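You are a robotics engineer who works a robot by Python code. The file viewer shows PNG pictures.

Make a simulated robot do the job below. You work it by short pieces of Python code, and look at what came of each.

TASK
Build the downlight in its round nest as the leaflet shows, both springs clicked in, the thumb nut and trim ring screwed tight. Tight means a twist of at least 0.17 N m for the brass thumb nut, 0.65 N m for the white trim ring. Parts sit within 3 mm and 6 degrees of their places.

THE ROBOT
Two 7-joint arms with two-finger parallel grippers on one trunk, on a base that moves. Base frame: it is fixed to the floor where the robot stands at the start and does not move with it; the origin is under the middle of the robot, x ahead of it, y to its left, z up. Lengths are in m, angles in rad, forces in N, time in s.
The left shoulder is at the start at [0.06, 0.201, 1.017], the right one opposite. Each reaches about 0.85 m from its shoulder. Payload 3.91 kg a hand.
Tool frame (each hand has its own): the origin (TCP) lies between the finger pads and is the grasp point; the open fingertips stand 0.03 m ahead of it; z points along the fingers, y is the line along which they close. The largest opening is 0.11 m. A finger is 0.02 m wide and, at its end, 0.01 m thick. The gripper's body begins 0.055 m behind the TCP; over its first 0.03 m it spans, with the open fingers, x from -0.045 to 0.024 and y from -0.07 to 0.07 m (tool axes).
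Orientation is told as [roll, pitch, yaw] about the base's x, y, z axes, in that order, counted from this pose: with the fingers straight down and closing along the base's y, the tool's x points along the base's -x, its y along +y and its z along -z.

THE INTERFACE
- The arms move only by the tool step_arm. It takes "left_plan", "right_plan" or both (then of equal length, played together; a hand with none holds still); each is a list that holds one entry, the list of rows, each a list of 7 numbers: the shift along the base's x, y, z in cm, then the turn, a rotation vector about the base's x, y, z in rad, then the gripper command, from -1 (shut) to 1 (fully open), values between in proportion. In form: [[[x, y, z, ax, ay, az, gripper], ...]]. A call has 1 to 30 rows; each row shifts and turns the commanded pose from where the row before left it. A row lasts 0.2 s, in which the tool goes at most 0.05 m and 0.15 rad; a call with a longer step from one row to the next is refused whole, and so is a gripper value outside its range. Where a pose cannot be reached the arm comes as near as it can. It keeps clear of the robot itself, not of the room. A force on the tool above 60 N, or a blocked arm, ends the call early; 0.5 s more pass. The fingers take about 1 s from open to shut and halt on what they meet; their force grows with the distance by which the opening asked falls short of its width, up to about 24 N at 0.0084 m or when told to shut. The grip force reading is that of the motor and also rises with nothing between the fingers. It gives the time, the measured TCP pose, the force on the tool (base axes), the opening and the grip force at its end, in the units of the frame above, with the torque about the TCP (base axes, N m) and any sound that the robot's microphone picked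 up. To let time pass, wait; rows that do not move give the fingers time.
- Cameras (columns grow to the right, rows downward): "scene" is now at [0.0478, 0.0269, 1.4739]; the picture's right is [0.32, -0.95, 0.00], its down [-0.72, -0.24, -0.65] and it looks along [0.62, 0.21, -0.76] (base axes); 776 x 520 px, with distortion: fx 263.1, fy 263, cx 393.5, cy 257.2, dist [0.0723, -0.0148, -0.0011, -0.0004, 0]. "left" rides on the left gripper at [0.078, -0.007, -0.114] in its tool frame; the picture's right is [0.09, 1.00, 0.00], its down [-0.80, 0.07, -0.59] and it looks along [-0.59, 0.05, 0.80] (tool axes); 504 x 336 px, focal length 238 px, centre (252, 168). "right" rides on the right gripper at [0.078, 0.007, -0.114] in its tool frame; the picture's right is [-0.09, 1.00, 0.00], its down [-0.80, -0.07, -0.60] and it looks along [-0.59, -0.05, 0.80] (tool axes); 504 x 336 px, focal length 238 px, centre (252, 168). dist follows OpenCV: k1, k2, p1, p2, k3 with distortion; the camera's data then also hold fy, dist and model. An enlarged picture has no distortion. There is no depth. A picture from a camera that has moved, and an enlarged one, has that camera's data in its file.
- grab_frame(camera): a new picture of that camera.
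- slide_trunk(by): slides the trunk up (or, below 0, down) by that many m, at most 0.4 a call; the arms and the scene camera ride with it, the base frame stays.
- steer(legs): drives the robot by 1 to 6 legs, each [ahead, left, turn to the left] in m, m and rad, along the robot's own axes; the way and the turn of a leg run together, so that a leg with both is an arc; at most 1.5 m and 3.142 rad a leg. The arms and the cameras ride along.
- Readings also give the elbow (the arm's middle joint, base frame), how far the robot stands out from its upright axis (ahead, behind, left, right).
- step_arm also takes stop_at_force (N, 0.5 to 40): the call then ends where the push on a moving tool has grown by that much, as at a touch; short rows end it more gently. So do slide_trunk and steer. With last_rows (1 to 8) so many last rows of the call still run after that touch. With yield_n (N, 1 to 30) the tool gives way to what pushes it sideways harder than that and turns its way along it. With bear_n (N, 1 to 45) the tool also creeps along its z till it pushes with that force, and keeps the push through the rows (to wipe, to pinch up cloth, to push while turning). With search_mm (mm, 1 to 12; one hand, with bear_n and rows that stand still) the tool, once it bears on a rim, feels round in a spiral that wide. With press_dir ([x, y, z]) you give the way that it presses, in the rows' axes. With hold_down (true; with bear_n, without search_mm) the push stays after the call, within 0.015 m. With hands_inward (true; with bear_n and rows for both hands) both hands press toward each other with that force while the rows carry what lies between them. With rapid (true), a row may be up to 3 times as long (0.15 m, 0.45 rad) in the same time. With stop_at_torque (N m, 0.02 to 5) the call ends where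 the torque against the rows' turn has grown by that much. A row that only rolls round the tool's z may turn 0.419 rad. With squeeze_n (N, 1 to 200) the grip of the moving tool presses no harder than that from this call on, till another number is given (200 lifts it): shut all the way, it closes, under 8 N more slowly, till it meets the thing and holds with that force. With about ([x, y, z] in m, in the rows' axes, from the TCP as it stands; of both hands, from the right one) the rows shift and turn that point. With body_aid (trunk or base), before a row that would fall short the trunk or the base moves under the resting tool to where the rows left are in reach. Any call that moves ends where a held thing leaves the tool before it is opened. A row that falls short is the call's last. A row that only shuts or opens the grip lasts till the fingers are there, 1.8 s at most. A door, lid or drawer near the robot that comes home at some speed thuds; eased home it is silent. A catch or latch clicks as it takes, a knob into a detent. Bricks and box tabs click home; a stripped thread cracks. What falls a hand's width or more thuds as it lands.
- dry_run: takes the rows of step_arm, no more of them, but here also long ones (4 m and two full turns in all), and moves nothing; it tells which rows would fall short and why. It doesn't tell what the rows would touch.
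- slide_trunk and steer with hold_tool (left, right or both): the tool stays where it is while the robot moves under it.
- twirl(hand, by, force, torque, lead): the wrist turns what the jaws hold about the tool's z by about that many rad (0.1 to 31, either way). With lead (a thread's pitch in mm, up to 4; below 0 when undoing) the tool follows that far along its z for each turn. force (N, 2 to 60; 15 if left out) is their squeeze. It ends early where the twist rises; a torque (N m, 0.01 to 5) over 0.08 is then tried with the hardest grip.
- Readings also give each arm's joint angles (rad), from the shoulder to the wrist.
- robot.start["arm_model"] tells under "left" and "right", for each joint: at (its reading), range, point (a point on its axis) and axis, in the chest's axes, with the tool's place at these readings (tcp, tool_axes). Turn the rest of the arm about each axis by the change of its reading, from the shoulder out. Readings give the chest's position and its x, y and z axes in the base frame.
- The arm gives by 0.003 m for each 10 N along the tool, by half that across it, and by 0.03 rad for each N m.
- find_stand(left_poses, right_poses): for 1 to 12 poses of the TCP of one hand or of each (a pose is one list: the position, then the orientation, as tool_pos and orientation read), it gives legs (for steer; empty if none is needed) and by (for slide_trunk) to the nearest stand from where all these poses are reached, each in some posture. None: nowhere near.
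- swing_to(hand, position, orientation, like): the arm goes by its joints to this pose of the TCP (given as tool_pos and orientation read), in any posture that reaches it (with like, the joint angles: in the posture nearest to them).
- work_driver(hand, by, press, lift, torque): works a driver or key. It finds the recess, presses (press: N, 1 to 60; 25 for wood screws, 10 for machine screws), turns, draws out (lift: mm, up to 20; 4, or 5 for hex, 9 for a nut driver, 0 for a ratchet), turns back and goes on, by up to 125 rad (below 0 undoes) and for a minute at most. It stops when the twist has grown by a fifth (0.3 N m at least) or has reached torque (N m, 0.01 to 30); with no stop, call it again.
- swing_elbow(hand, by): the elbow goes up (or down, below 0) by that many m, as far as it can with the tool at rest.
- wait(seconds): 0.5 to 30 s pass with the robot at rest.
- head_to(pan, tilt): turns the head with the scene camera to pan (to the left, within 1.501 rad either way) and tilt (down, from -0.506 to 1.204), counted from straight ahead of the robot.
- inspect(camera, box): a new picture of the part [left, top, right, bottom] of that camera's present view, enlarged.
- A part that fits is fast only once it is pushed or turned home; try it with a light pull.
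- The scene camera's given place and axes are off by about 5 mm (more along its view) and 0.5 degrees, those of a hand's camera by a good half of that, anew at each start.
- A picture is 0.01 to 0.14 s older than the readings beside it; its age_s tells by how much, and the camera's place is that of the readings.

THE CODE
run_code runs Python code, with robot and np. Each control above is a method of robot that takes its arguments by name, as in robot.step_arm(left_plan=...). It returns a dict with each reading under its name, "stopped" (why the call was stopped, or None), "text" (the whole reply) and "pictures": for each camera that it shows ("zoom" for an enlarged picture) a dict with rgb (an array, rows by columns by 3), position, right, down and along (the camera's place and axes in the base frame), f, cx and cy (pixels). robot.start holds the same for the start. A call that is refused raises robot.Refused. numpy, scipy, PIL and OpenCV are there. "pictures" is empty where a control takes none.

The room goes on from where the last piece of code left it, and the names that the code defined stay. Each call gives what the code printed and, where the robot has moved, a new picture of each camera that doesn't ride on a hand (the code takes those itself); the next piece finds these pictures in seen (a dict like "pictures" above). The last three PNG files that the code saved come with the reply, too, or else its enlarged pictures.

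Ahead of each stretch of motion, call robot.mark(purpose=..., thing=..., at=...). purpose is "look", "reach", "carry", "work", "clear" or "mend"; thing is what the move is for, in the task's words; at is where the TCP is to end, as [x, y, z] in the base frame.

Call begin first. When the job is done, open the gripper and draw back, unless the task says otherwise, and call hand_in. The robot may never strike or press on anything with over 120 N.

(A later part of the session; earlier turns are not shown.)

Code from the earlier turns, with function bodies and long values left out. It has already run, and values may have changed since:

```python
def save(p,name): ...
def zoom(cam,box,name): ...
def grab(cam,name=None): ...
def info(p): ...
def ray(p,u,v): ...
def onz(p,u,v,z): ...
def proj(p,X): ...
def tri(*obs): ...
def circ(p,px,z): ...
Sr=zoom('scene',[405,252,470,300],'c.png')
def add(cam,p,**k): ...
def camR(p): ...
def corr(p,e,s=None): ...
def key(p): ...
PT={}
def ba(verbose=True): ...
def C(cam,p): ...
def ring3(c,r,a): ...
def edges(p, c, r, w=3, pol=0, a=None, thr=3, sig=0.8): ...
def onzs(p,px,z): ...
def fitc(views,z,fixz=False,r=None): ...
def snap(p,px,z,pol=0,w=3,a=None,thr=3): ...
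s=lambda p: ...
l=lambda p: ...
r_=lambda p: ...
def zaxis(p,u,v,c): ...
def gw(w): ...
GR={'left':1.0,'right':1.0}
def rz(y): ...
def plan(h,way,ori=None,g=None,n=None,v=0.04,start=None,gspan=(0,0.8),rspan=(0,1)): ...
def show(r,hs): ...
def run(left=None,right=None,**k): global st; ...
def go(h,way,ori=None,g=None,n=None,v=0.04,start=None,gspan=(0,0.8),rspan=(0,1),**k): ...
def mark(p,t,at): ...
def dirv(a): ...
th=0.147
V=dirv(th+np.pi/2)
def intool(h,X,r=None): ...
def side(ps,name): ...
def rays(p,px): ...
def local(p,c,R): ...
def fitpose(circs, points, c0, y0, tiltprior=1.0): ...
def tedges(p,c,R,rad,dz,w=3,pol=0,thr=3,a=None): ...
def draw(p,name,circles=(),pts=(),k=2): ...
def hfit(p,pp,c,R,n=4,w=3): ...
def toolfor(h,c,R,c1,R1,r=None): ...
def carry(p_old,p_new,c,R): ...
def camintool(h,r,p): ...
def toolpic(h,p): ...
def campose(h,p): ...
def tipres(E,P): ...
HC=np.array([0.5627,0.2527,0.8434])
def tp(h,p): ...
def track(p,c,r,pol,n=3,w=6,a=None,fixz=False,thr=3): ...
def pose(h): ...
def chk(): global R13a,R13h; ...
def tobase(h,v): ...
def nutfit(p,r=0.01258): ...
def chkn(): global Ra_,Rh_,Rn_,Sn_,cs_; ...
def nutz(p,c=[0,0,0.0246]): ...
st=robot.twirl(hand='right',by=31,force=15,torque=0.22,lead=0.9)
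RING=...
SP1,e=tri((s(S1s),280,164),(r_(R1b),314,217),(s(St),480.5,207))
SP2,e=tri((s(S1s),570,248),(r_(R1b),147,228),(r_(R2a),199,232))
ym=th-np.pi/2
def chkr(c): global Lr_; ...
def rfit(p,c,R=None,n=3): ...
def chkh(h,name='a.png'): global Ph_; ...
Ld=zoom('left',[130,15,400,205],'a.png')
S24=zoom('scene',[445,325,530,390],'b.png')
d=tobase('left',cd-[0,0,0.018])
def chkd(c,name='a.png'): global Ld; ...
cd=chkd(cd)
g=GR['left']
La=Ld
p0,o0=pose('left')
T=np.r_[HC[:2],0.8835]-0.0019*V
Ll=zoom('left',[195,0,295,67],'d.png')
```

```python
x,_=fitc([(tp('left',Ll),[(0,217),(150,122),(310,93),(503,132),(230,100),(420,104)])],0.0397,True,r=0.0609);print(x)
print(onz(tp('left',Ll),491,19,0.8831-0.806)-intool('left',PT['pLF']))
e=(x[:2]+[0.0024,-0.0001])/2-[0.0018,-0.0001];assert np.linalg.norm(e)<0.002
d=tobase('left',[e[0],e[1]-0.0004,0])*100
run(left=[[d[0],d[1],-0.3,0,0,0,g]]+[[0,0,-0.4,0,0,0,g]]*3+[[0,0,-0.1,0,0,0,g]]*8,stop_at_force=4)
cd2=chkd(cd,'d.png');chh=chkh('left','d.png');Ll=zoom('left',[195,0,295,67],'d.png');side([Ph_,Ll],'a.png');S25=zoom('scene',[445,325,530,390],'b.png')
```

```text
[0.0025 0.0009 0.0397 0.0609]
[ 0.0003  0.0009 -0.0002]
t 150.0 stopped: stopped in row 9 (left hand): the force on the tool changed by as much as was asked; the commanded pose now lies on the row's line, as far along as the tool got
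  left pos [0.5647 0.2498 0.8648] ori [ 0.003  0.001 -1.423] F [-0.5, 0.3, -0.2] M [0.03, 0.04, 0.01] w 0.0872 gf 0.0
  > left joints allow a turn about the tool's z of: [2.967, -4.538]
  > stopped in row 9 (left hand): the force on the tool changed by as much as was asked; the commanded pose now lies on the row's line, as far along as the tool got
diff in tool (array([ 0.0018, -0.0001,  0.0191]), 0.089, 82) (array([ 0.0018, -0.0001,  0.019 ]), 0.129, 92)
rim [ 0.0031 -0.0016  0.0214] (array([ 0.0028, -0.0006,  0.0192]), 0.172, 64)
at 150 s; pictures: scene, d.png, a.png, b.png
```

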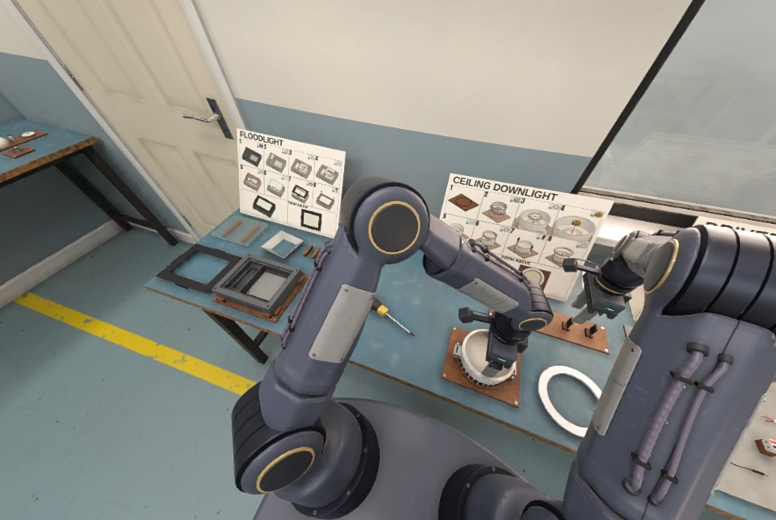

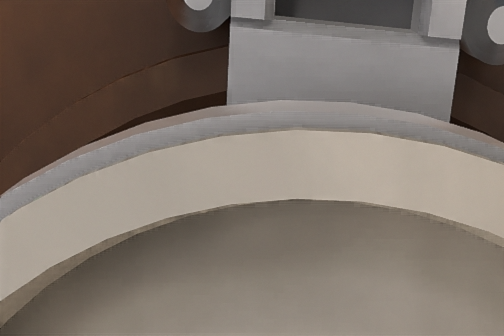

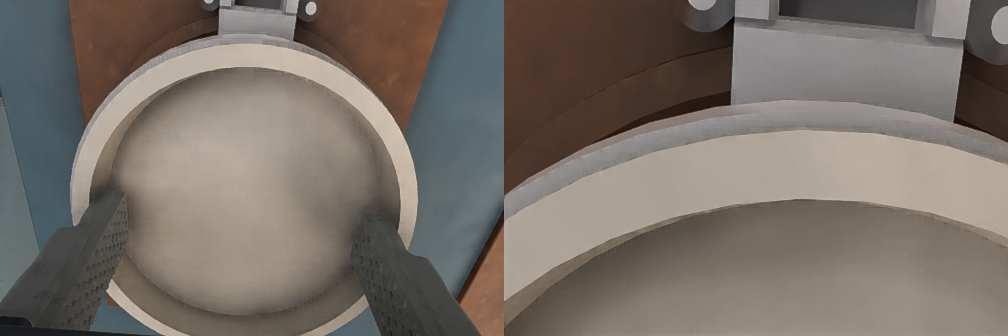

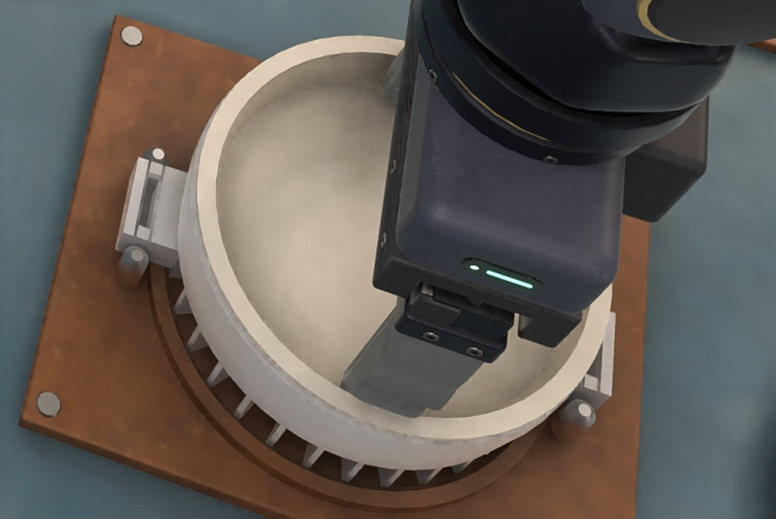

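```python
Rs1=zoom('right',[228,90,288,130],'d.png');Rs2=zoom('right',[232,142,292,182],'d.png');side([Rs1,Rs2],'a.png')
S26=zoom('scene',[555,310,603,342],'b.png')
print(intool('right',SP1),intool('right',SP2))
```

```text
[-0.0044 -0.0002  0.0623] [-0.0595 -0.0004  0.0626]
at 150 s; pictures: d.png, a.png, b.png
```

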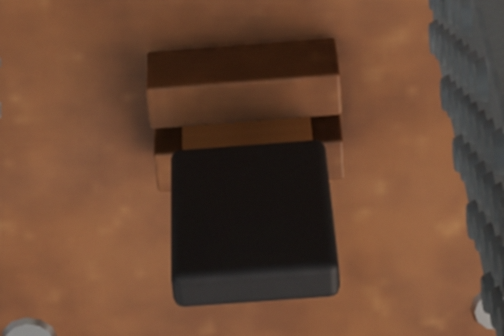

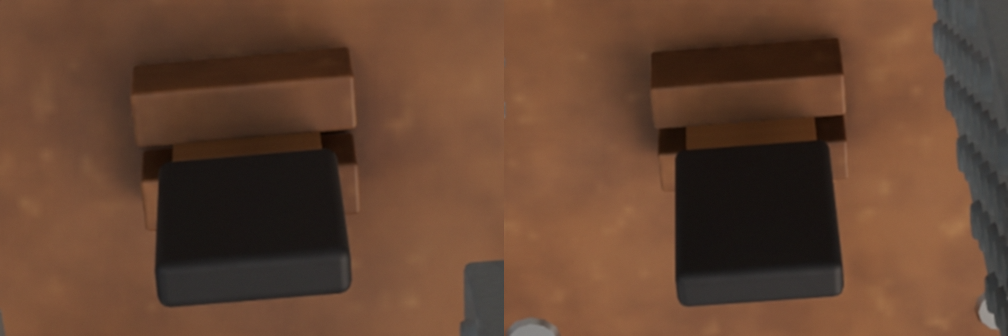

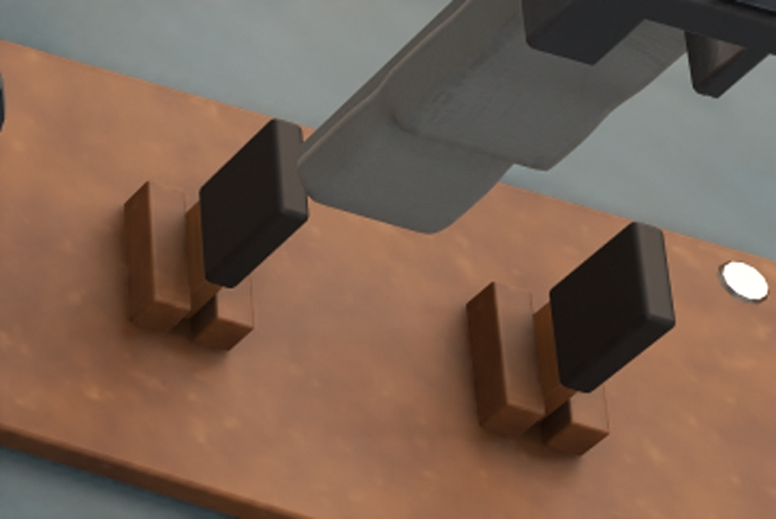

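```python
q=tp('right',Rs1);z=0.0624
for n,(u,v) in dict(front=(253,262),back=(256,299),left=(157,283),right=(350,270)).items(): print(n,onz(q,u,v,z))
def onx(q,u,v,x):
    o,d=ray(q,u,v);return o+d*(x-o[0])/d[0]
xf=onz(q,253,262,z)[0]
print('sleeve bottom',onx(q,248,157,xf),'tab',onx(q,172,150,xf-0.001),onx(q,320,140,xf-0.001))
print('holder bottom',onz(q,240,57,z+0.0395))
hx=onz(q,240,57,z+0.0395)[0];X=onx(q,242,85,hx);print('holder top',X,onz(q,245,137,X[2]),onz(q,352,165,X[2]))
```

```text
front [-0.0038  0.0015  0.0624]
back [-0.0078  0.0015  0.0624]
left [-0.0052 -0.0079  0.0624]
right [-0.0056  0.0108  0.0624]
sleeve bottom [-0.0038  0.0016  0.0882] tab [-0.0048 -0.0067  0.0945] [-0.0048  0.0095  0.0936]
holder bottom [0.0022 0.0015 0.1019]
holder top [0.0022 0.0015 0.0933] [-0.0036  0.0014  0.0933] [-0.0079  0.0128  0.0933]
at 150 s; pictures: none, as the robot has not moved
```

```python
mark('clear','diffuser',[0.52,0.58,1.0])
run(left=[[0,0,0,0,0,0,gw(0.074)]])
p0,o0=pose('left')
pl=plan('left',[p0+[0,0,0.025],p0+[-0.008,0.06,0.07],[0.52,0.58,1.0]],ym,v=0.04,start=(p0,o0))
p1,o1=pose('right')
d=tobase('right',np.array([-0.0057,0.0012,0.0624])-[-0.005,0,0.015]);print(d)
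pr=plan('right',[p1+d],ym,gw(0.030),n=len(pl),start=(p1,o1))
mark('reach','first spring',p1+d)
run(left=pl,right=pr)
Rs=zoom('right',[203,95,313,168],'a.png');S27=zoom('scene',[445,325,530,390],'b.png')
```

```text
t 152.7 stopped: None
  left pos [0.5639 0.2516 0.8651] ori [ 0.001  0.005 -1.425] F [-0.1, 0.0, -0.9] M [-0.02, -0.02, -0.02] w 0.074 gf 0.0
  > left_mean force: [0.01, -0.1, 0.19]
  > right_mean force: [-0.02, 0.14, 0.02]
  > left joints allow a turn about the tool's z of: [2.967, -4.538]
[ 0.0012 -0.0005 -0.0474]
t 156.3 stopped: None
  left pos [0.5199 0.5795 1.0003] ori [ 0.002 -0.004 -1.424] F [0.8, -0.5, 0.4] M [0.0, -0.04, -0.01] w 0.074 gf 0.1
  right pos [0.7686 0.0877 0.839 ] ori [-0.005  0.002 -1.421] F [-0.2, -0.3, -0.5] M [0.01, -0.02, 0.0] w 0.0296 gf 0.1
  > left joints allow a turn about the tool's z of: [1.745, -4.189]
  > right joints allow a turn about the tool's z of: [2.269, -4.887]
at 156 s; pictures: scene, a.png, b.png
```

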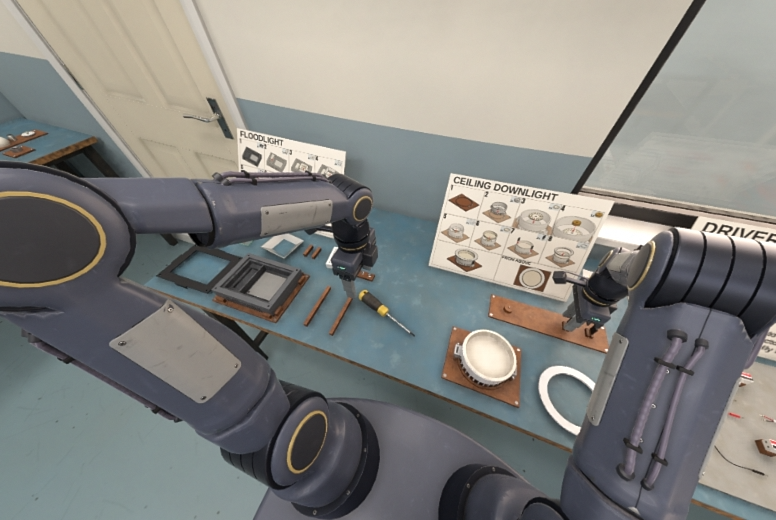

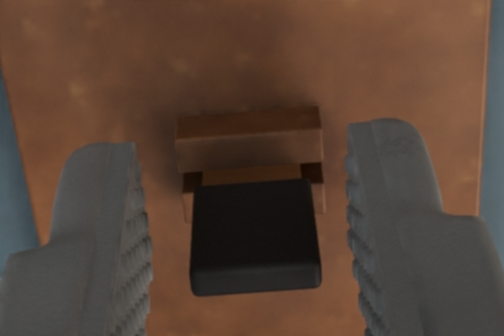

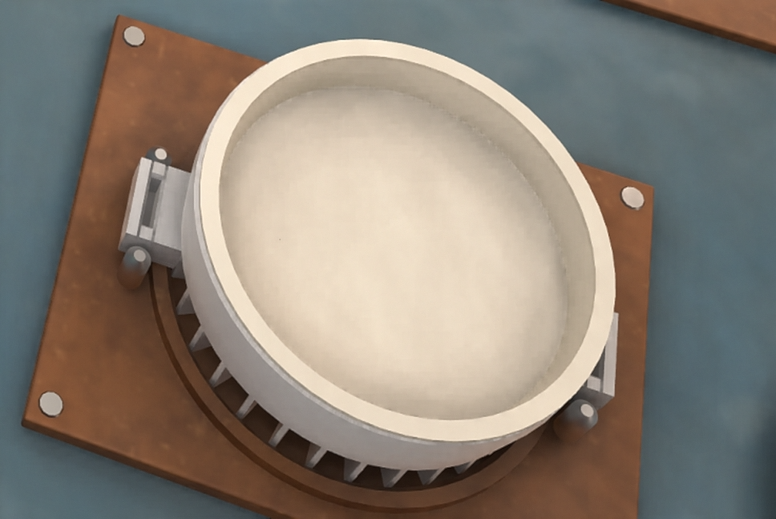

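```python
q=tp('right',Rs);z=0.0145
for n,(u,v) in dict(front=(255,266),back=(257,292),left=(190,280),right=(321,272)).items(): print(n,onz(q,u,v,z))
print('holder bottom',onz(q,248,112,z+0.0395))
print('diffuser',track(s(S27),HC+[0,0,0.002],0.0548,1,w=8,fixz=True),track(s(S24),HC,0.0609,-1,w=6,fixz=True))
```

```text
front [-0.0035  0.0008  0.0145]
back [-0.0079  0.0007  0.0145]
left [-0.005  -0.0086  0.0145]
right [-0.0054  0.01    0.0145]
holder bottom [0.0018 0.001  0.054 ]
diffuser (array([0.5633, 0.2515, 0.8454]), 0.057, 120) (array([0.5626, 0.2524, 0.8434]), 0.049, 119)
at 156 s; pictures: none, as the robot has not moved
```

```python
d=tobase('right',[-0.0005,0.0005,0])*100
run(right=[[d[0],d[1],0,0,0,0,gw(0.026)],[0,0,0,0,0,0,-1]],squeeze_n=200)
Rsa=zoom('right',[203,80,313,168],'d.png')
assert 0.014<st['right_gripper_width']<0.021
p0,o0=pose('right')
SLOT1=np.r_[HC[:2],0.8087]+0.068*V
T=SLOT1+0.0055*V+[0,0,0.054+0.045]
mark('carry','first spring',SLOT1+0.0055*V+[0,0,0.042])
rows=[[0,0,0.4,0,0,0,-1],[0,0,0.9,0,0,0,-1]]+plan('right',[p0+[-0.01,0.012,0.05],[0.66,0.205,0.925],T+[0.015,-0.017,0.012],T],ym,v=0.033,start=(p0+[0,0,0.013],o0))
print(robot.dry_run(right_plan=[rows+[[0,0,-2.8,0,0,0,-1]]*2])['text'])
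run(right=rows)
Rsb=zoom('right',[203,80,313,168],'d.png');side([Rsa,Rsb],'a.png');R28=grab('right','c.png');S28=zoom('scene',[435,315,500,365],'b.png')
```

```text
t 157.1 stopped: None
  right pos [0.7693 0.0859 0.8401] ori [-0.004  0.002 -1.421] F [-0.2, -0.7, -0.2] M [0.02, 0.01, -0.03] w 0.0181 gf 23.8
  > right joints allow a turn about the tool's z of: [2.269, -4.887]
every row is in reach
t 161.2 stopped: None
  right pos [0.5515 0.3257 0.9071] ori [ 0.    -0.003 -1.424] F [-0.6, -0.3, -0.6] M [0.02, 0.01, 0.0] w 0.0181 gf 24.1
  > right joints allow a turn about the tool's z of: [1.92, -6.109]
at 161 s; pictures: scene, a.png, c.png, b.png
```

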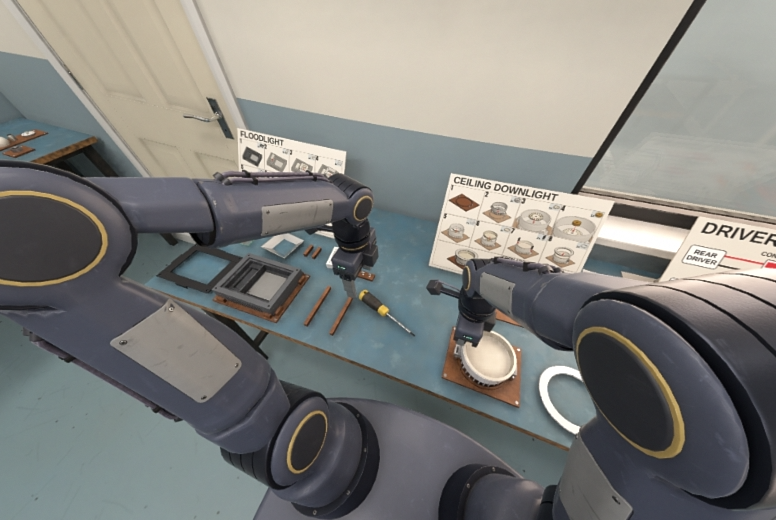

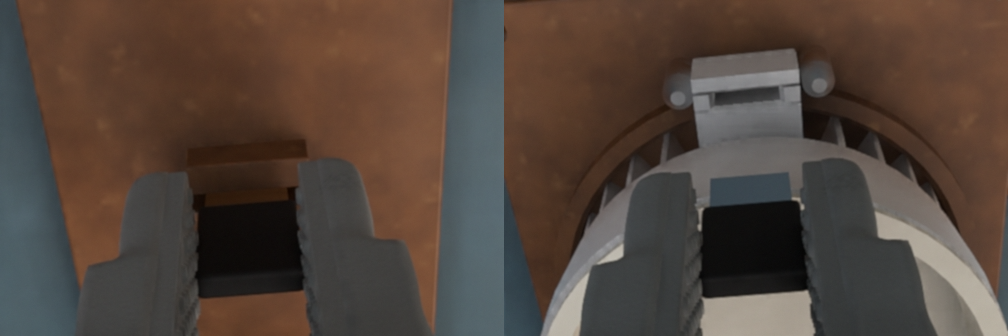

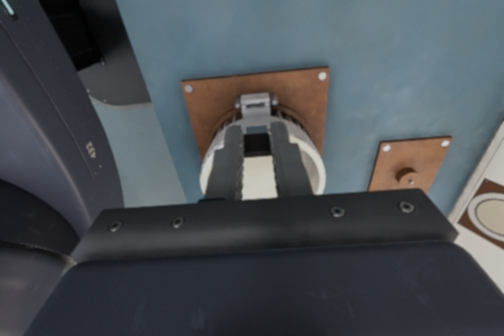

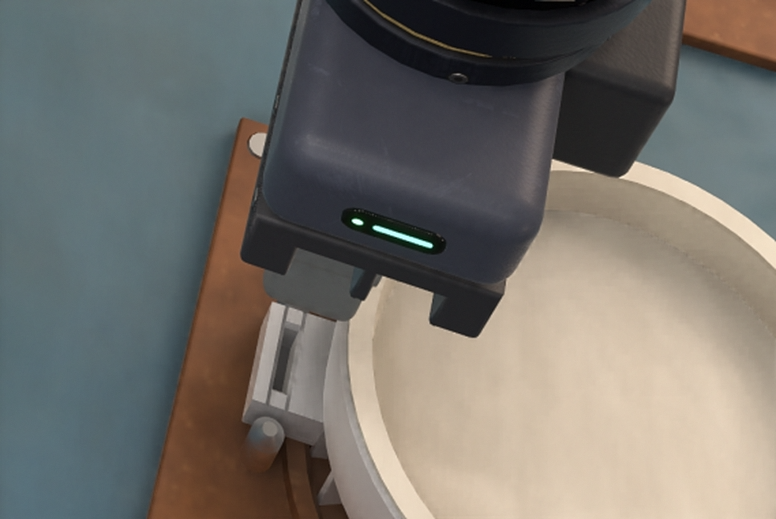

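```python
q=tp('right',Rsb)
print('top',onz(q,250,277,0.0148),onz(q,251,295,0.0148))
tabf=onz(q,246,176,0.0148+0.0397);print('tab front bottom',tabf,onz(q,206,179,0.0545),onz(q,286,173,0.0545))
zl=pose('right')[0][2]-0.8087
Rl=zoom('right',[228,85,284,122],'d.png')
a,b=onz(q,189,78,zl),onz(q,294,69,zl);print('lug corners',a,b,'pins',onz(q,174.5,98,zl+0.0027),onz(q,316,85,zl+0.0027))
slot=(a+b)/2-[0.006,0,0];print('slot',slot,onz(q,243,96,zl))
TAB=tabf-[0.0012,0,0]
d=slot-TAB-[0,0,0.004];print(d)
assert np.linalg.norm(d[:2])<0.003
p0,o0=pose('right')
go('right',[p0+tobase('right',d)],None,v=0.012,start=(p0,o0))
Rsc=zoom('right',[226,105,286,145],'d.png');side([Rl,Rsc],'a.png');S28=zoom('scene',[435,325,500,375],'b.png')
```

```text
top [-0.0033  0.      0.0148] [-0.007  -0.0001  0.0148]
tab front bottom [-0.0041 -0.      0.0545] [-0.0041 -0.0083  0.0545] [-0.0042  0.0082  0.0545]
lug corners [ 0.0014 -0.0126  0.0981] [0.0013 0.0128 0.0981] pins [-0.0043 -0.017   0.1008] [-0.0042  0.018   0.1008]
slot [-0.0046  0.0001  0.0981] [-0.0043  0.      0.0981]
[0.0007 0.0001 0.0396]
t 162.6 stopped: None
  right pos [0.5531 0.3256 0.8677] ori [ 0.    -0.001 -1.427] F [0.4, 0.3, 0.4] M [0.04, 0.01, 0.01] w 0.0181 gf 23.6
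  > right joints allow a turn about the tool's z of: [1.92, -6.109]
at 163 s; pictures: scene, d.png, a.png, b.png
```

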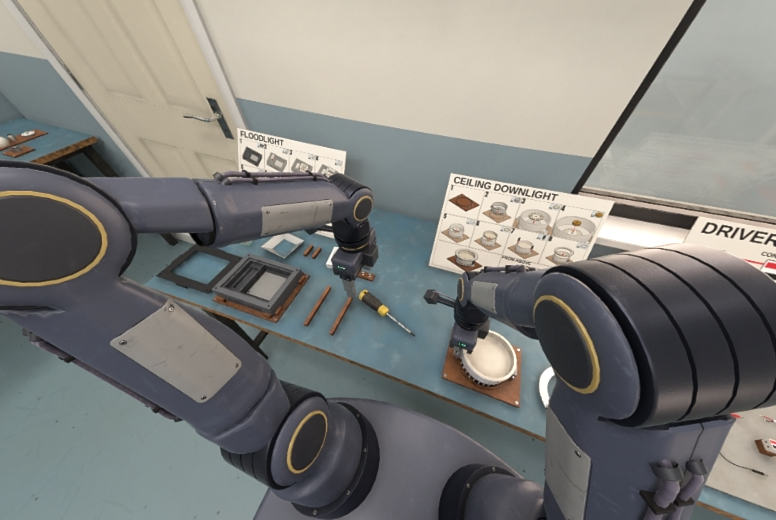

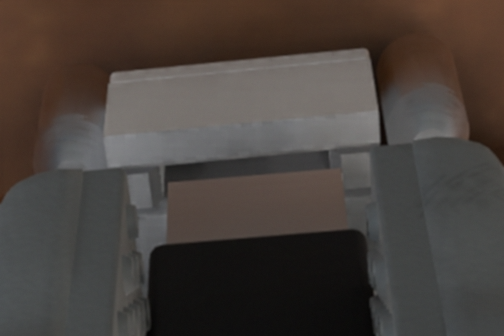

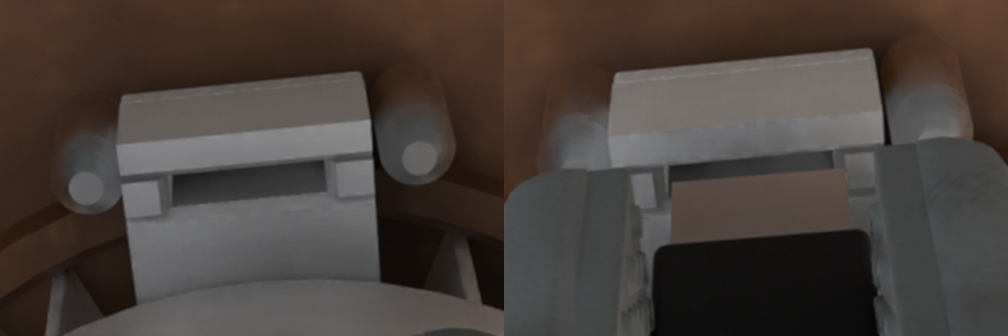

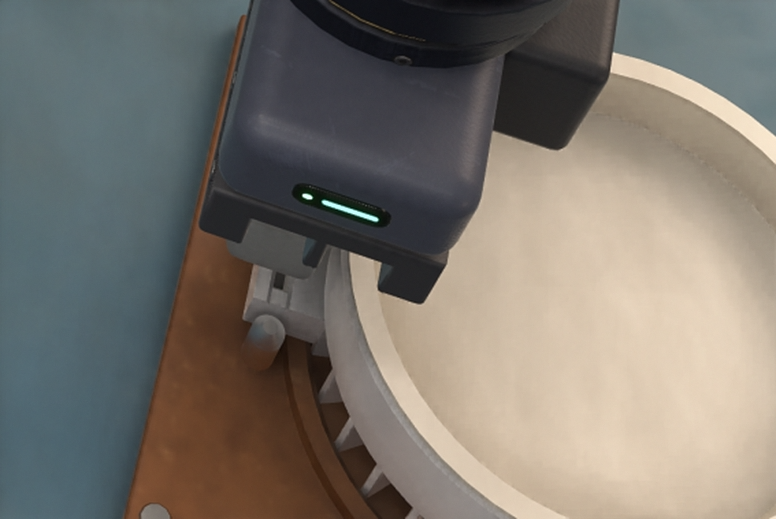

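```python
q=tp('right',Rsc);zl=pose('right')[0][2]-0.8087
a,b=onz(q,105,135,zl),onz(q,378,112,zl);print(zl,'lug corners',a,b,'slot ends',onz(q,165,166,zl+0.002),onz(q,330,152,zl+0.002))
t1,t2=onz(q,168,183,0.0545),onz(q,341,168,0.0545);print('tab',t1,t2)
slot=(a+b)/2-[0.0058,0,0];TAB=(t1+t2)/2-[0.0012,0,0];e=slot-TAB;print(e)
assert np.linalg.norm(e[:2])<0.002
d=tobase('right',[e[0],e[1],0])*100
mark('work','first spring',SLOT1+0.0052*V+[0,0,0.042])
run(right=[[d[0],d[1],-0.1,0,0,0,-1]]+[[0,0,-0.12,0,0,0,-1]]*14,stop_at_force=4)
Rsd=zoom('right',[226,105,286,145],'a.png');side([Rsc,Rsd],'a.png')
```

```text
0.05913657960628127 lug corners [-0.0007 -0.0139  0.0591] [-0.0008  0.0119  0.0591] slot ends [-0.0054 -0.0088  0.0611] [-0.0055  0.0072  0.0611]
tab [-0.004  -0.0082  0.0545] [-0.004   0.008   0.0545]
[-0.0014 -0.0009  0.0046]
t 165.9 stopped: None
  right pos [0.5532 0.3254 0.8518] ori [-0.001 -0.001 -1.427] F [-0.8, -1.6, 3.1] M [-0.03, -0.01, -0.05] w 0.0181 gf 23.6
  > right joints allow a turn about the tool's z of: [1.92, -6.109]
  > heard: snap
at 166 s; pictures: scene, a.png
```

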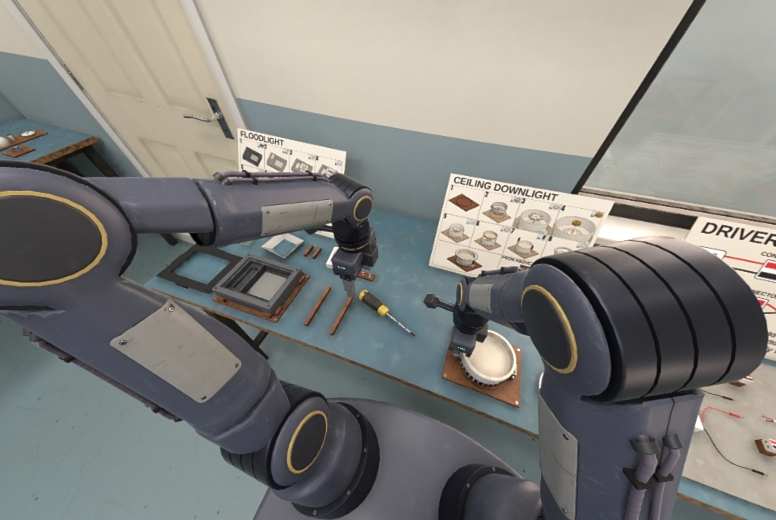

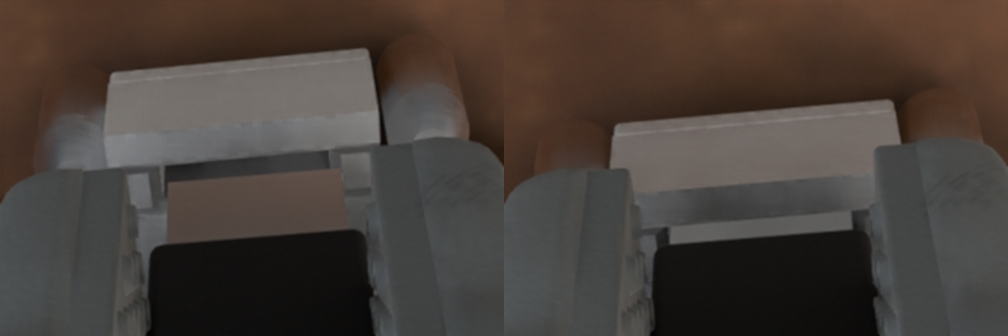

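```python
run(right=[[0,0,-0.06,0,0,0,-1]]*4,stop_at_force=6)
Rse=zoom('right',[226,105,286,145],'d.png');Rne=zoom('right',[305,25,365,65],'d.png')
run(right=[[0,0,0.08,0,0,0,-1]]*3+[[0,0,0,0,0,0,-1]]*2)
Rsf=zoom('right',[226,105,286,145],'d.png');Rnf=zoom('right',[305,25,365,65],'d.png');side([Rse,Rsf],'a.png');side([Rne,Rnf],'b.png')
```

```text
t 167.1 stopped: stopped in row 4 (right hand): the force on the tool changed by as much as was asked; the commanded pose now lies on the row's line, as far along as the tool got
  right pos [0.553  0.3252 0.8519] ori [ 0.    -0.001 -1.427] F [0.6, -0.8, -0.9] M [0.04, -0.04, -0.04] w 0.0181 gf 24.1
  > right joints allow a turn about the tool's z of: [1.92, -6.109]
  > stopped in row 4 (right hand): the force on the tool changed by as much as was asked; the commanded pose now lies on the row's line, as far along as the tool got
t 168.1 stopped: None
  right pos [0.5519 0.3267 0.8533] ori [ 0.     0.001 -1.427] F [0.1, -1.5, -2.7] M [0.06, 0.0, 0.01] w 0.0181 gf 23.7
  > left_mean force: [-0.29, 0.19, -0.25]
  > right_mean force: [-0.18, -1.45, -2.17]
  > right joints allow a turn about the tool's z of: [1.92, -6.109]
at 168 s; pictures: scene, d.png, a.png, b.png
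```

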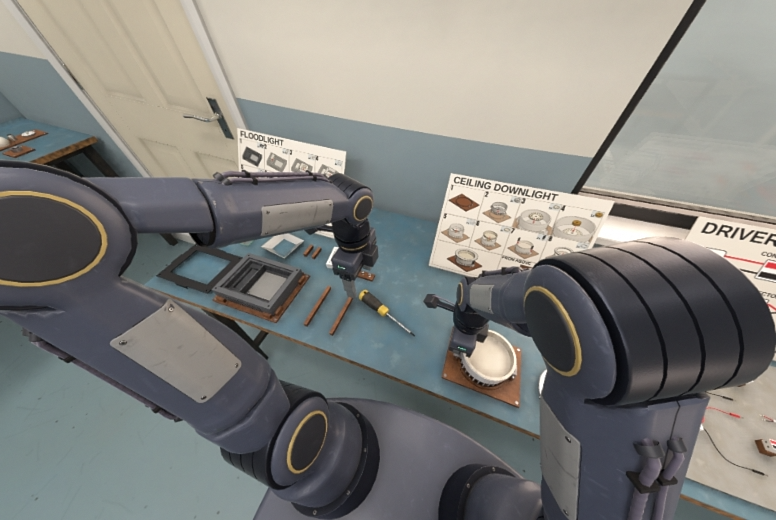

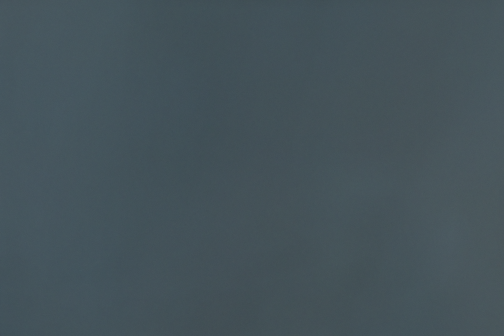

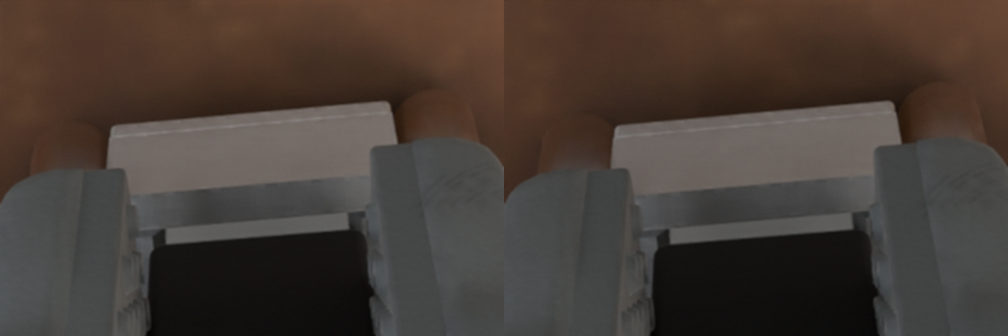

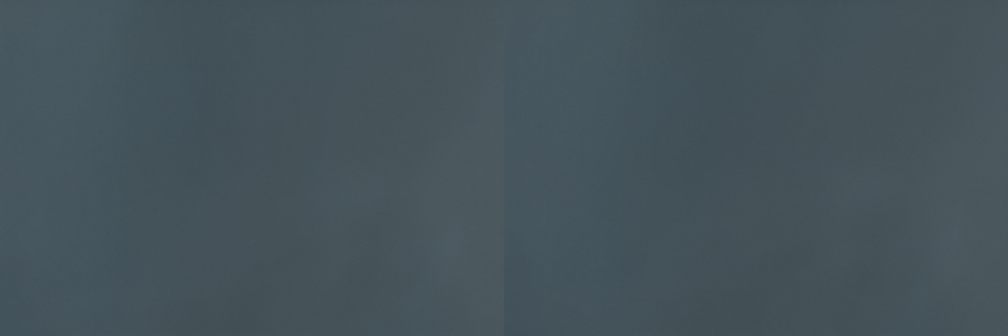

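```python
run(right=[[0,0,-0.12,0,0,0,-1]]*2+[[0,0,0,0,0,0,gw(0.031)]])
T=np.r_[SP2[:2],0.872]-0.005*V
mark('reach','second spring',[T[0],T[1],0.84])
p0,o0=pose('right')
yp=th+np.pi/2
rows=np.array(plan('right',[p0+[0.01,-0.012,0.055],[0.68,0.16,0.92],T+[-0.01,0.014,0.02],T],ym,n=26,start=(p0+[0,0,0.025],o0)))
wt=np.minimum(np.minimum(np.arange(1,27),np.arange(26,0,-1))/4,1);rows[:,5]+=np.pi*wt/wt.sum();rows[:,3:5]=0
g=GR['right']
rows=[[0,0,1.0,0,0,0,g],[0,0,1.5,0,0,0,g]]+rows.tolist();print(np.abs(rows).max(0))
r=robot.dry_run(right_plan=[rows])['text'];print(r);assert r.startswith('every')
run(right=rows)
Rs2=zoom('right',[228,100,288,140],'a.png');S29=zoom('scene',[445,325,530,390],'b.png');print(intool('right',SP2))
```

```text
t 169.4 stopped: None
  right pos [0.5519 0.3253 0.8517] ori [-0.002 -0.001 -1.426] F [-0.5, -0.2, -0.6] M [0.02, 0.01, 0.0] w 0.0309 gf 0.1
  > right joints allow a turn about the tool's z of: [1.92, -6.109]
[1.404  1.8606 1.5    0.     0.     0.1367 0.4364]
every row is in reach
t 175.4 stopped: None
  right pos [0.777  0.0201 0.8723] ori [ 0.004 -0.008  1.72 ] F [0.1, 0.4, 0.0] M [0.01, 0.01, -0.04] w 0.0309 gf 0.0
  > right joints allow a turn about the tool's z of: [5.585, -1.571]
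[-0.0058 -0.001   0.0476]
at 175 s; pictures: scene, a.png, b.png
```

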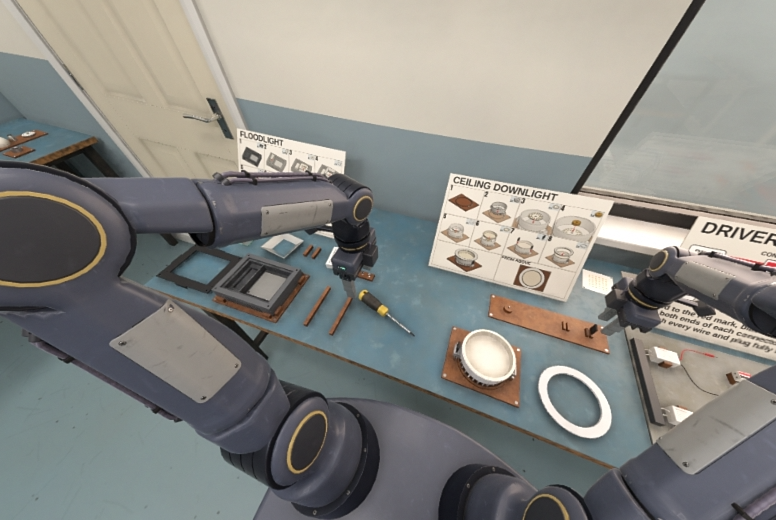

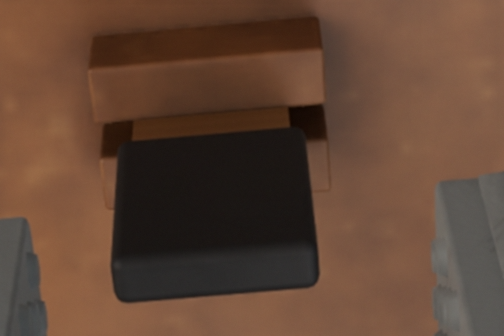

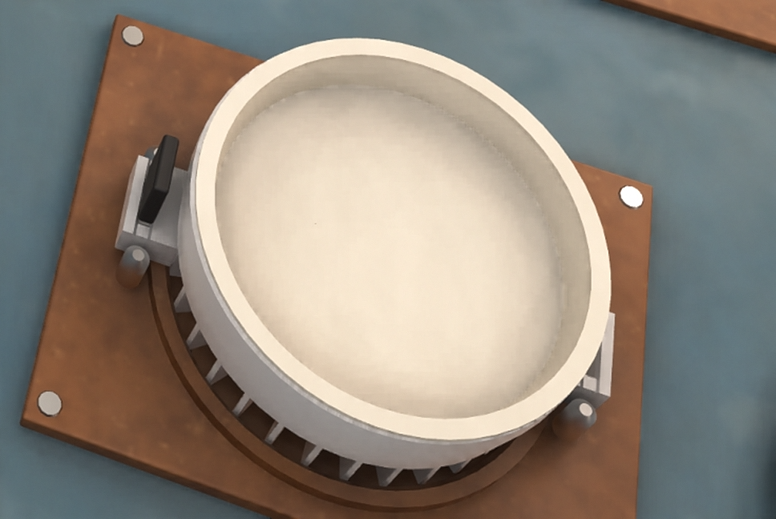

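```python
q=tp('right',Rs2);z=pose('right')[0][2]-0.825
P=[onz(q,u,v,z) for u,v in [(215,250),(218,296),(112,278),(319,263)]];print(np.array(P))
cs=np.array([(P[0][0]+P[1][0])/2,(P[2][1]+P[3][1])/2,z])
p1,o1=pose('right');d=tobase('right',cs-[-0.005,0,0.015]);print(d)
go('right',[p1+d],yp,gw(0.028),v=0.012,start=(p1,o1))
Rs=zoom('right',[203,95,313,168],'a.png')
```

```text
[[-0.0033 -0.0022  0.0471]
 [-0.008  -0.0024  0.0471]
 [-0.0053 -0.0118  0.0471]
 [-0.0055  0.007   0.0471]]
[ 0.0021  0.0012 -0.0321]
t 176.6 stopped: None
  right pos [0.7787 0.0226 0.8389] ori [0.002 0.    1.717] F [0.4, -0.4, -1.1] M [0.0, 0.0, -0.01] w 0.0279 gf 0.0
  > right joints allow a turn about the tool's z of: [5.585, -1.571]
at 177 s; pictures: scene, a.png
```

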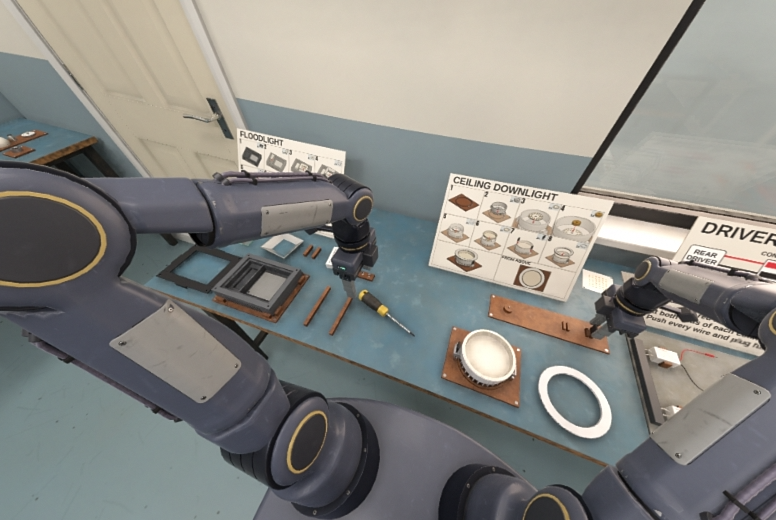

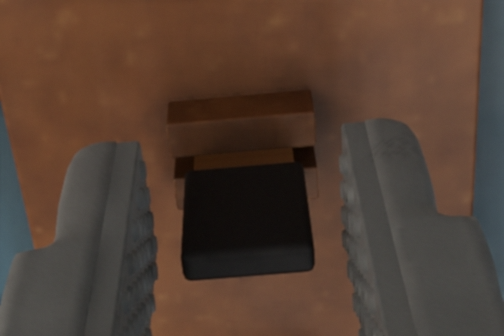

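```python
q=tp('right',Rs);z=0.0143
P=[onz(q,u,v,z) for u,v in [(247,249),(248,276),(181,263),(314,255)]];print(np.array(P))
cs=np.array([(P[0][0]+P[1][0])/2,(P[2][1]+P[3][1])/2,0]);d=tobase('right',cs-[-0.005,0,0])*100;print(d)
run(right=[[d[0],d[1],0,0,0,0,gw(0.028)],[0,0,0,0,0,0,gw(0.028)],[0,0,0,0,0,0,-1]])
Rsa=zoom('right',[203,80,313,168],'d.png')
assert 0.014<st['right_gripper_width']<0.021
p0,o0=pose('right')
SLOT2=np.r_[HC[:2],0.8087]-0.068*V
T=SLOT2-0.007*V+[0,0,0.054+0.025]
mark('carry','second spring',SLOT2-0.005*V+[0,0,0.042])
rows=[[0,0,0.4,0,0,0,-1],[0,0,0.9,0,0,0,-1]]+plan('right',[p0+[-0.012,0.008,0.04],[0.68,0.09,0.90],T+[0.014,-0.018,0.008],T],yp,v=0.033,start=(p0+[0,0,0.013],o0))
r=robot.dry_run(right_plan=[rows+[[0,0,-1.8,0,0,0,-1]]*2])['text'];print(r);assert r.startswith('every')
run(right=rows)
Rsb=zoom('right',[203,80,313,168],'d.png');side([Rsa,Rsb],'a.png');Rsc=zoom('right',[226,98,286,138],'b.png')
```

```text
[[-0.0004 -0.0001  0.0143]
 [-0.0049 -0.0003  0.0143]
 [-0.0019 -0.0095  0.0143]
 [-0.0023  0.0092  0.0143]]
[ 0.052 -0.227  0.   ]
t 177.8 stopped: None
  right pos [0.7796 0.0205 0.8395] ori [0.002 0.    1.719] F [0.3, -0.1, 0.3] M [-0.03, 0.01, 0.0] w 0.0179 gf 24.5
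  > left_mean force: [-0.02, 0.11, -0.13]
  > right_mean force: [0.31, 0.23, 0.04]
  > right joints allow a turn about the tool's z of: [5.585, -1.571]
every row is in reach
t 181.1 stopped: None
  right pos [0.5729 0.1773 0.8886] ori [-0.001  0.003  1.711] F [-1.1, 1.0, -0.4] M [-0.02, -0.01, 0.01] w 0.0179 gf 24.7
  > right joints allow a turn about the tool's z of: [5.585, -2.094]
at 181 s; pictures: scene, d.png, a.png, b.png
```

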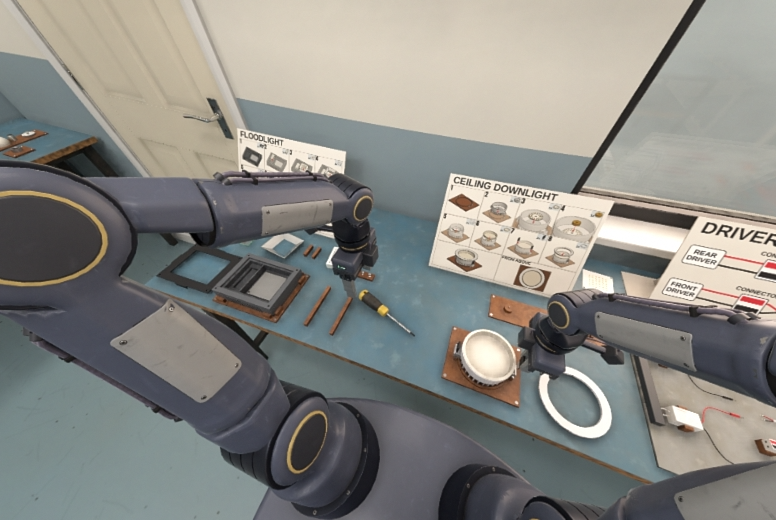

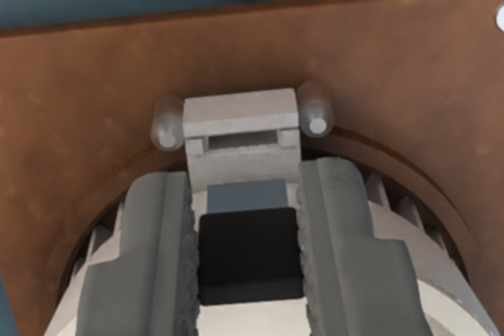

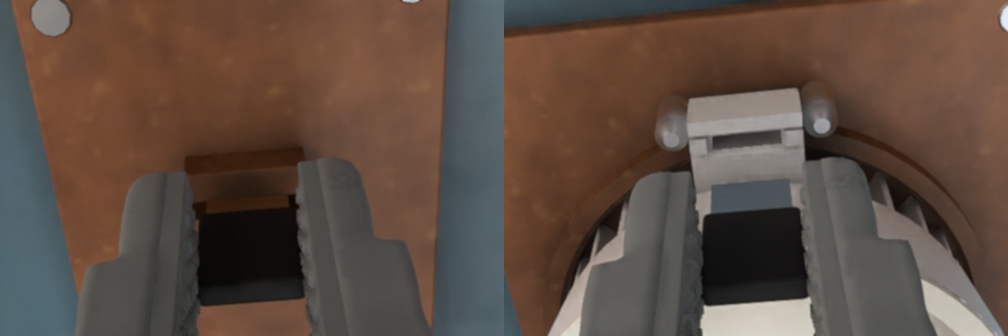

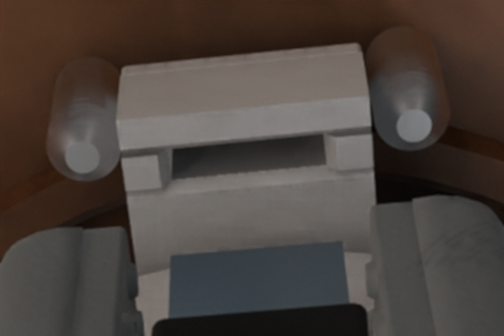

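```python
q=tp('right',Rsc);zl=pose('right')[0][2]-0.8087;zt2=0.0541
a,b=onz(q,117,120,zl),onz(q,368,96,zl);print(zl,'lug corners',a,b,'yaw err',(b-a)[0]/(b-a)[1])
t1,t2=onz(q,171,255,zt2),onz(q,342,241,zt2);print('tab',t1,t2,(t2-t1)[0]/(t2-t1)[1])
slot=(a+b)/2-[0.0058,0,0];TAB=(t1+t2)/2-[0.0012,0,0];e=slot-TAB-[0,0,0.003];print(e)
assert np.linalg.norm(e[:2])<0.004
p0,o0=pose('right')
go('right',[p0+tobase('right',e)],rz(0.008)*o0,v=0.009,start=(p0,o0))
Rsc=zoom('right',[226,105,286,145],'a.png');S30=zoom('scene',[490,340,555,390],'b.png')
```

```text
0.0793098747916211 lug corners [-0.002  -0.0137  0.0793] [-0.0018  0.0122  0.0793] yaw err 0.006707931044149085
tab [-0.0052 -0.008   0.0541] [-0.0052  0.008   0.0541] -0.003929682117633295
[-0.0013 -0.0008  0.0222]
t 182.2 stopped: None
  right pos [0.5745 0.1793 0.8678] ori [0.001 0.002 1.716] F [-0.4, 0.0, -0.3] M [0.0, 0.01, 0.02] w 0.0179 gf 24.2
  > right joints allow a turn about the tool's z of: [5.585, -2.269]
at 182 s; pictures: scene, a.png, b.png
```

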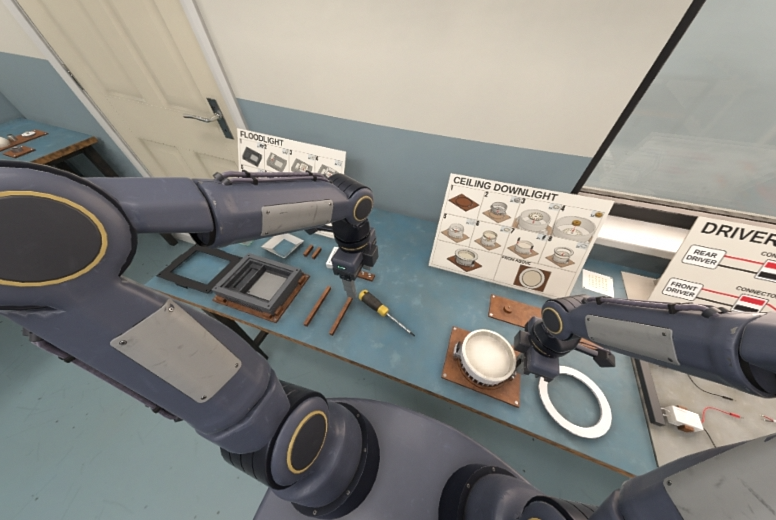

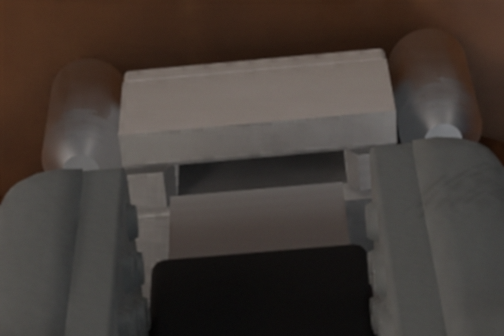

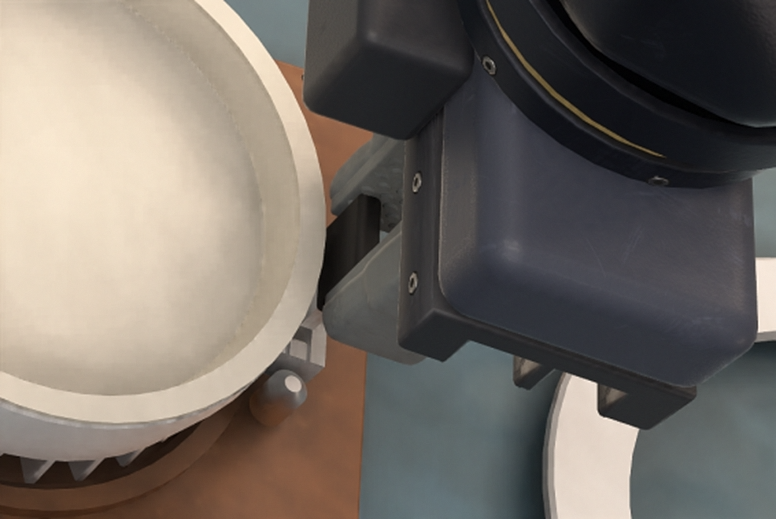

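```python
q=tp('right',Rsc);zl=pose('right')[0][2]-0.8087
a,b=onz(q,119,135,zl),onz(q,395,110,zl);print(zl,'lug corners',a,b)
slot=(a+b)/2-[0.0058,0,0];e=slot-TAB;print(e)
assert np.linalg.norm(e[:2])<0.002
d=tobase('right',[e[0],e[1],0])*100
mark('work','second spring',SLOT2-0.006*V+[0,0,0.042])
run(right=[[d[0],d[1],-0.1,0,0,0,-1]]+[[0,0,-0.12,0,0,0,-1]]*13+[[0,0,-0.08,0,0,0,-1]]*6,stop_at_force=8)
Rsd=zoom('right',[226,105,286,145],'a.png');side([Rsc,Rsd],'a.png')
```

```text
0.05773978080873987 lug corners [-0.0002 -0.0125  0.0577] [-0.0001  0.0134  0.0577]
[0.0004 0.0005 0.0036]
t 186.2 stopped: stopped in row 17 (right hand): the force on the tool changed by as much as was asked; the commanded pose now lies on the row's line, as far along as the tool got
  right pos [0.5729 0.1795 0.8523] ori [0.    0.002 1.718] F [-0.7, -0.6, -0.2] M [0.0, 0.02, 0.03] w 0.0179 gf 24.1
  > right joints allow a turn about the tool's z of: [5.585, -2.269]
  > heard: snap
  > stopped in row 17 (right hand): the force on the tool changed by as much as was asked; the commanded pose now lies on the row's line, as far along as the tool got
at 186 s; pictures: scene, a.png
```

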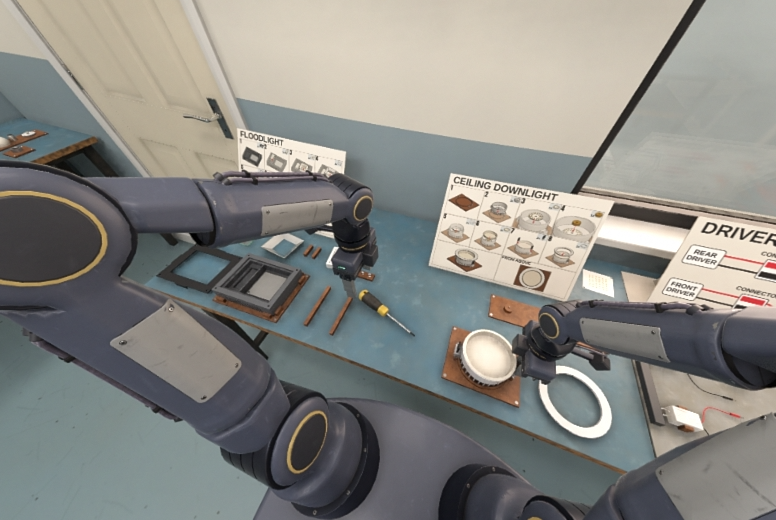

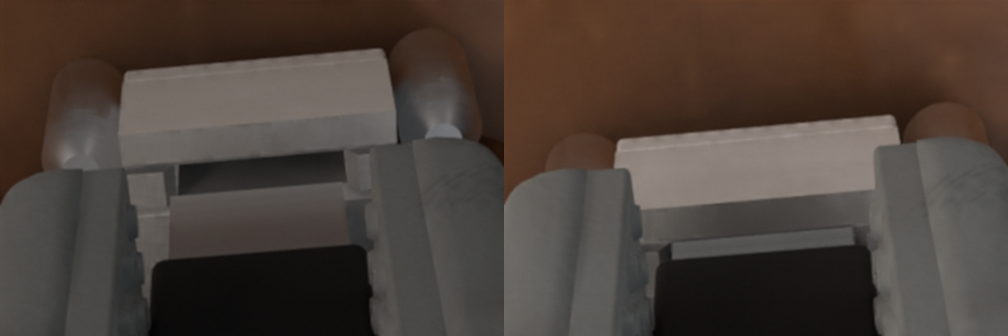

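```python
run(right=[[0,0,0.08,0,0,0,-1]]*3+[[0,0,0,0,0,0,-1]]*2)
Rsf=zoom('right',[226,105,286,145],'a.png');side([Rsd,Rsf],'a.png');print(st['right_joint angles'])
X=onz(s(Sr),370,110,RING[2]);print('flange thickness',RING[2]-zaxis(s(Sr),370,121,X)[2])
```

```text
t 187.2 stopped: None
  right pos [0.5744 0.18   0.8541] ori [0.    0.006 1.719] F [0.2, -0.5, -2.0] M [-0.15, -0.03, -0.01] w 0.0179 gf 23.8
  > left_mean force: [0.11, -0.46, -0.36]
  > right_mean force: [0.23, -0.25, -2.08]
  > right joints allow a turn about the tool's z of: [5.585, -2.269]
[-0.202, 0.428, -0.136, 2.211, -0.545, 0.606, -1.007]
flange thickness 0.005197140750580975
at 187 s; pictures: scene, a.png
```

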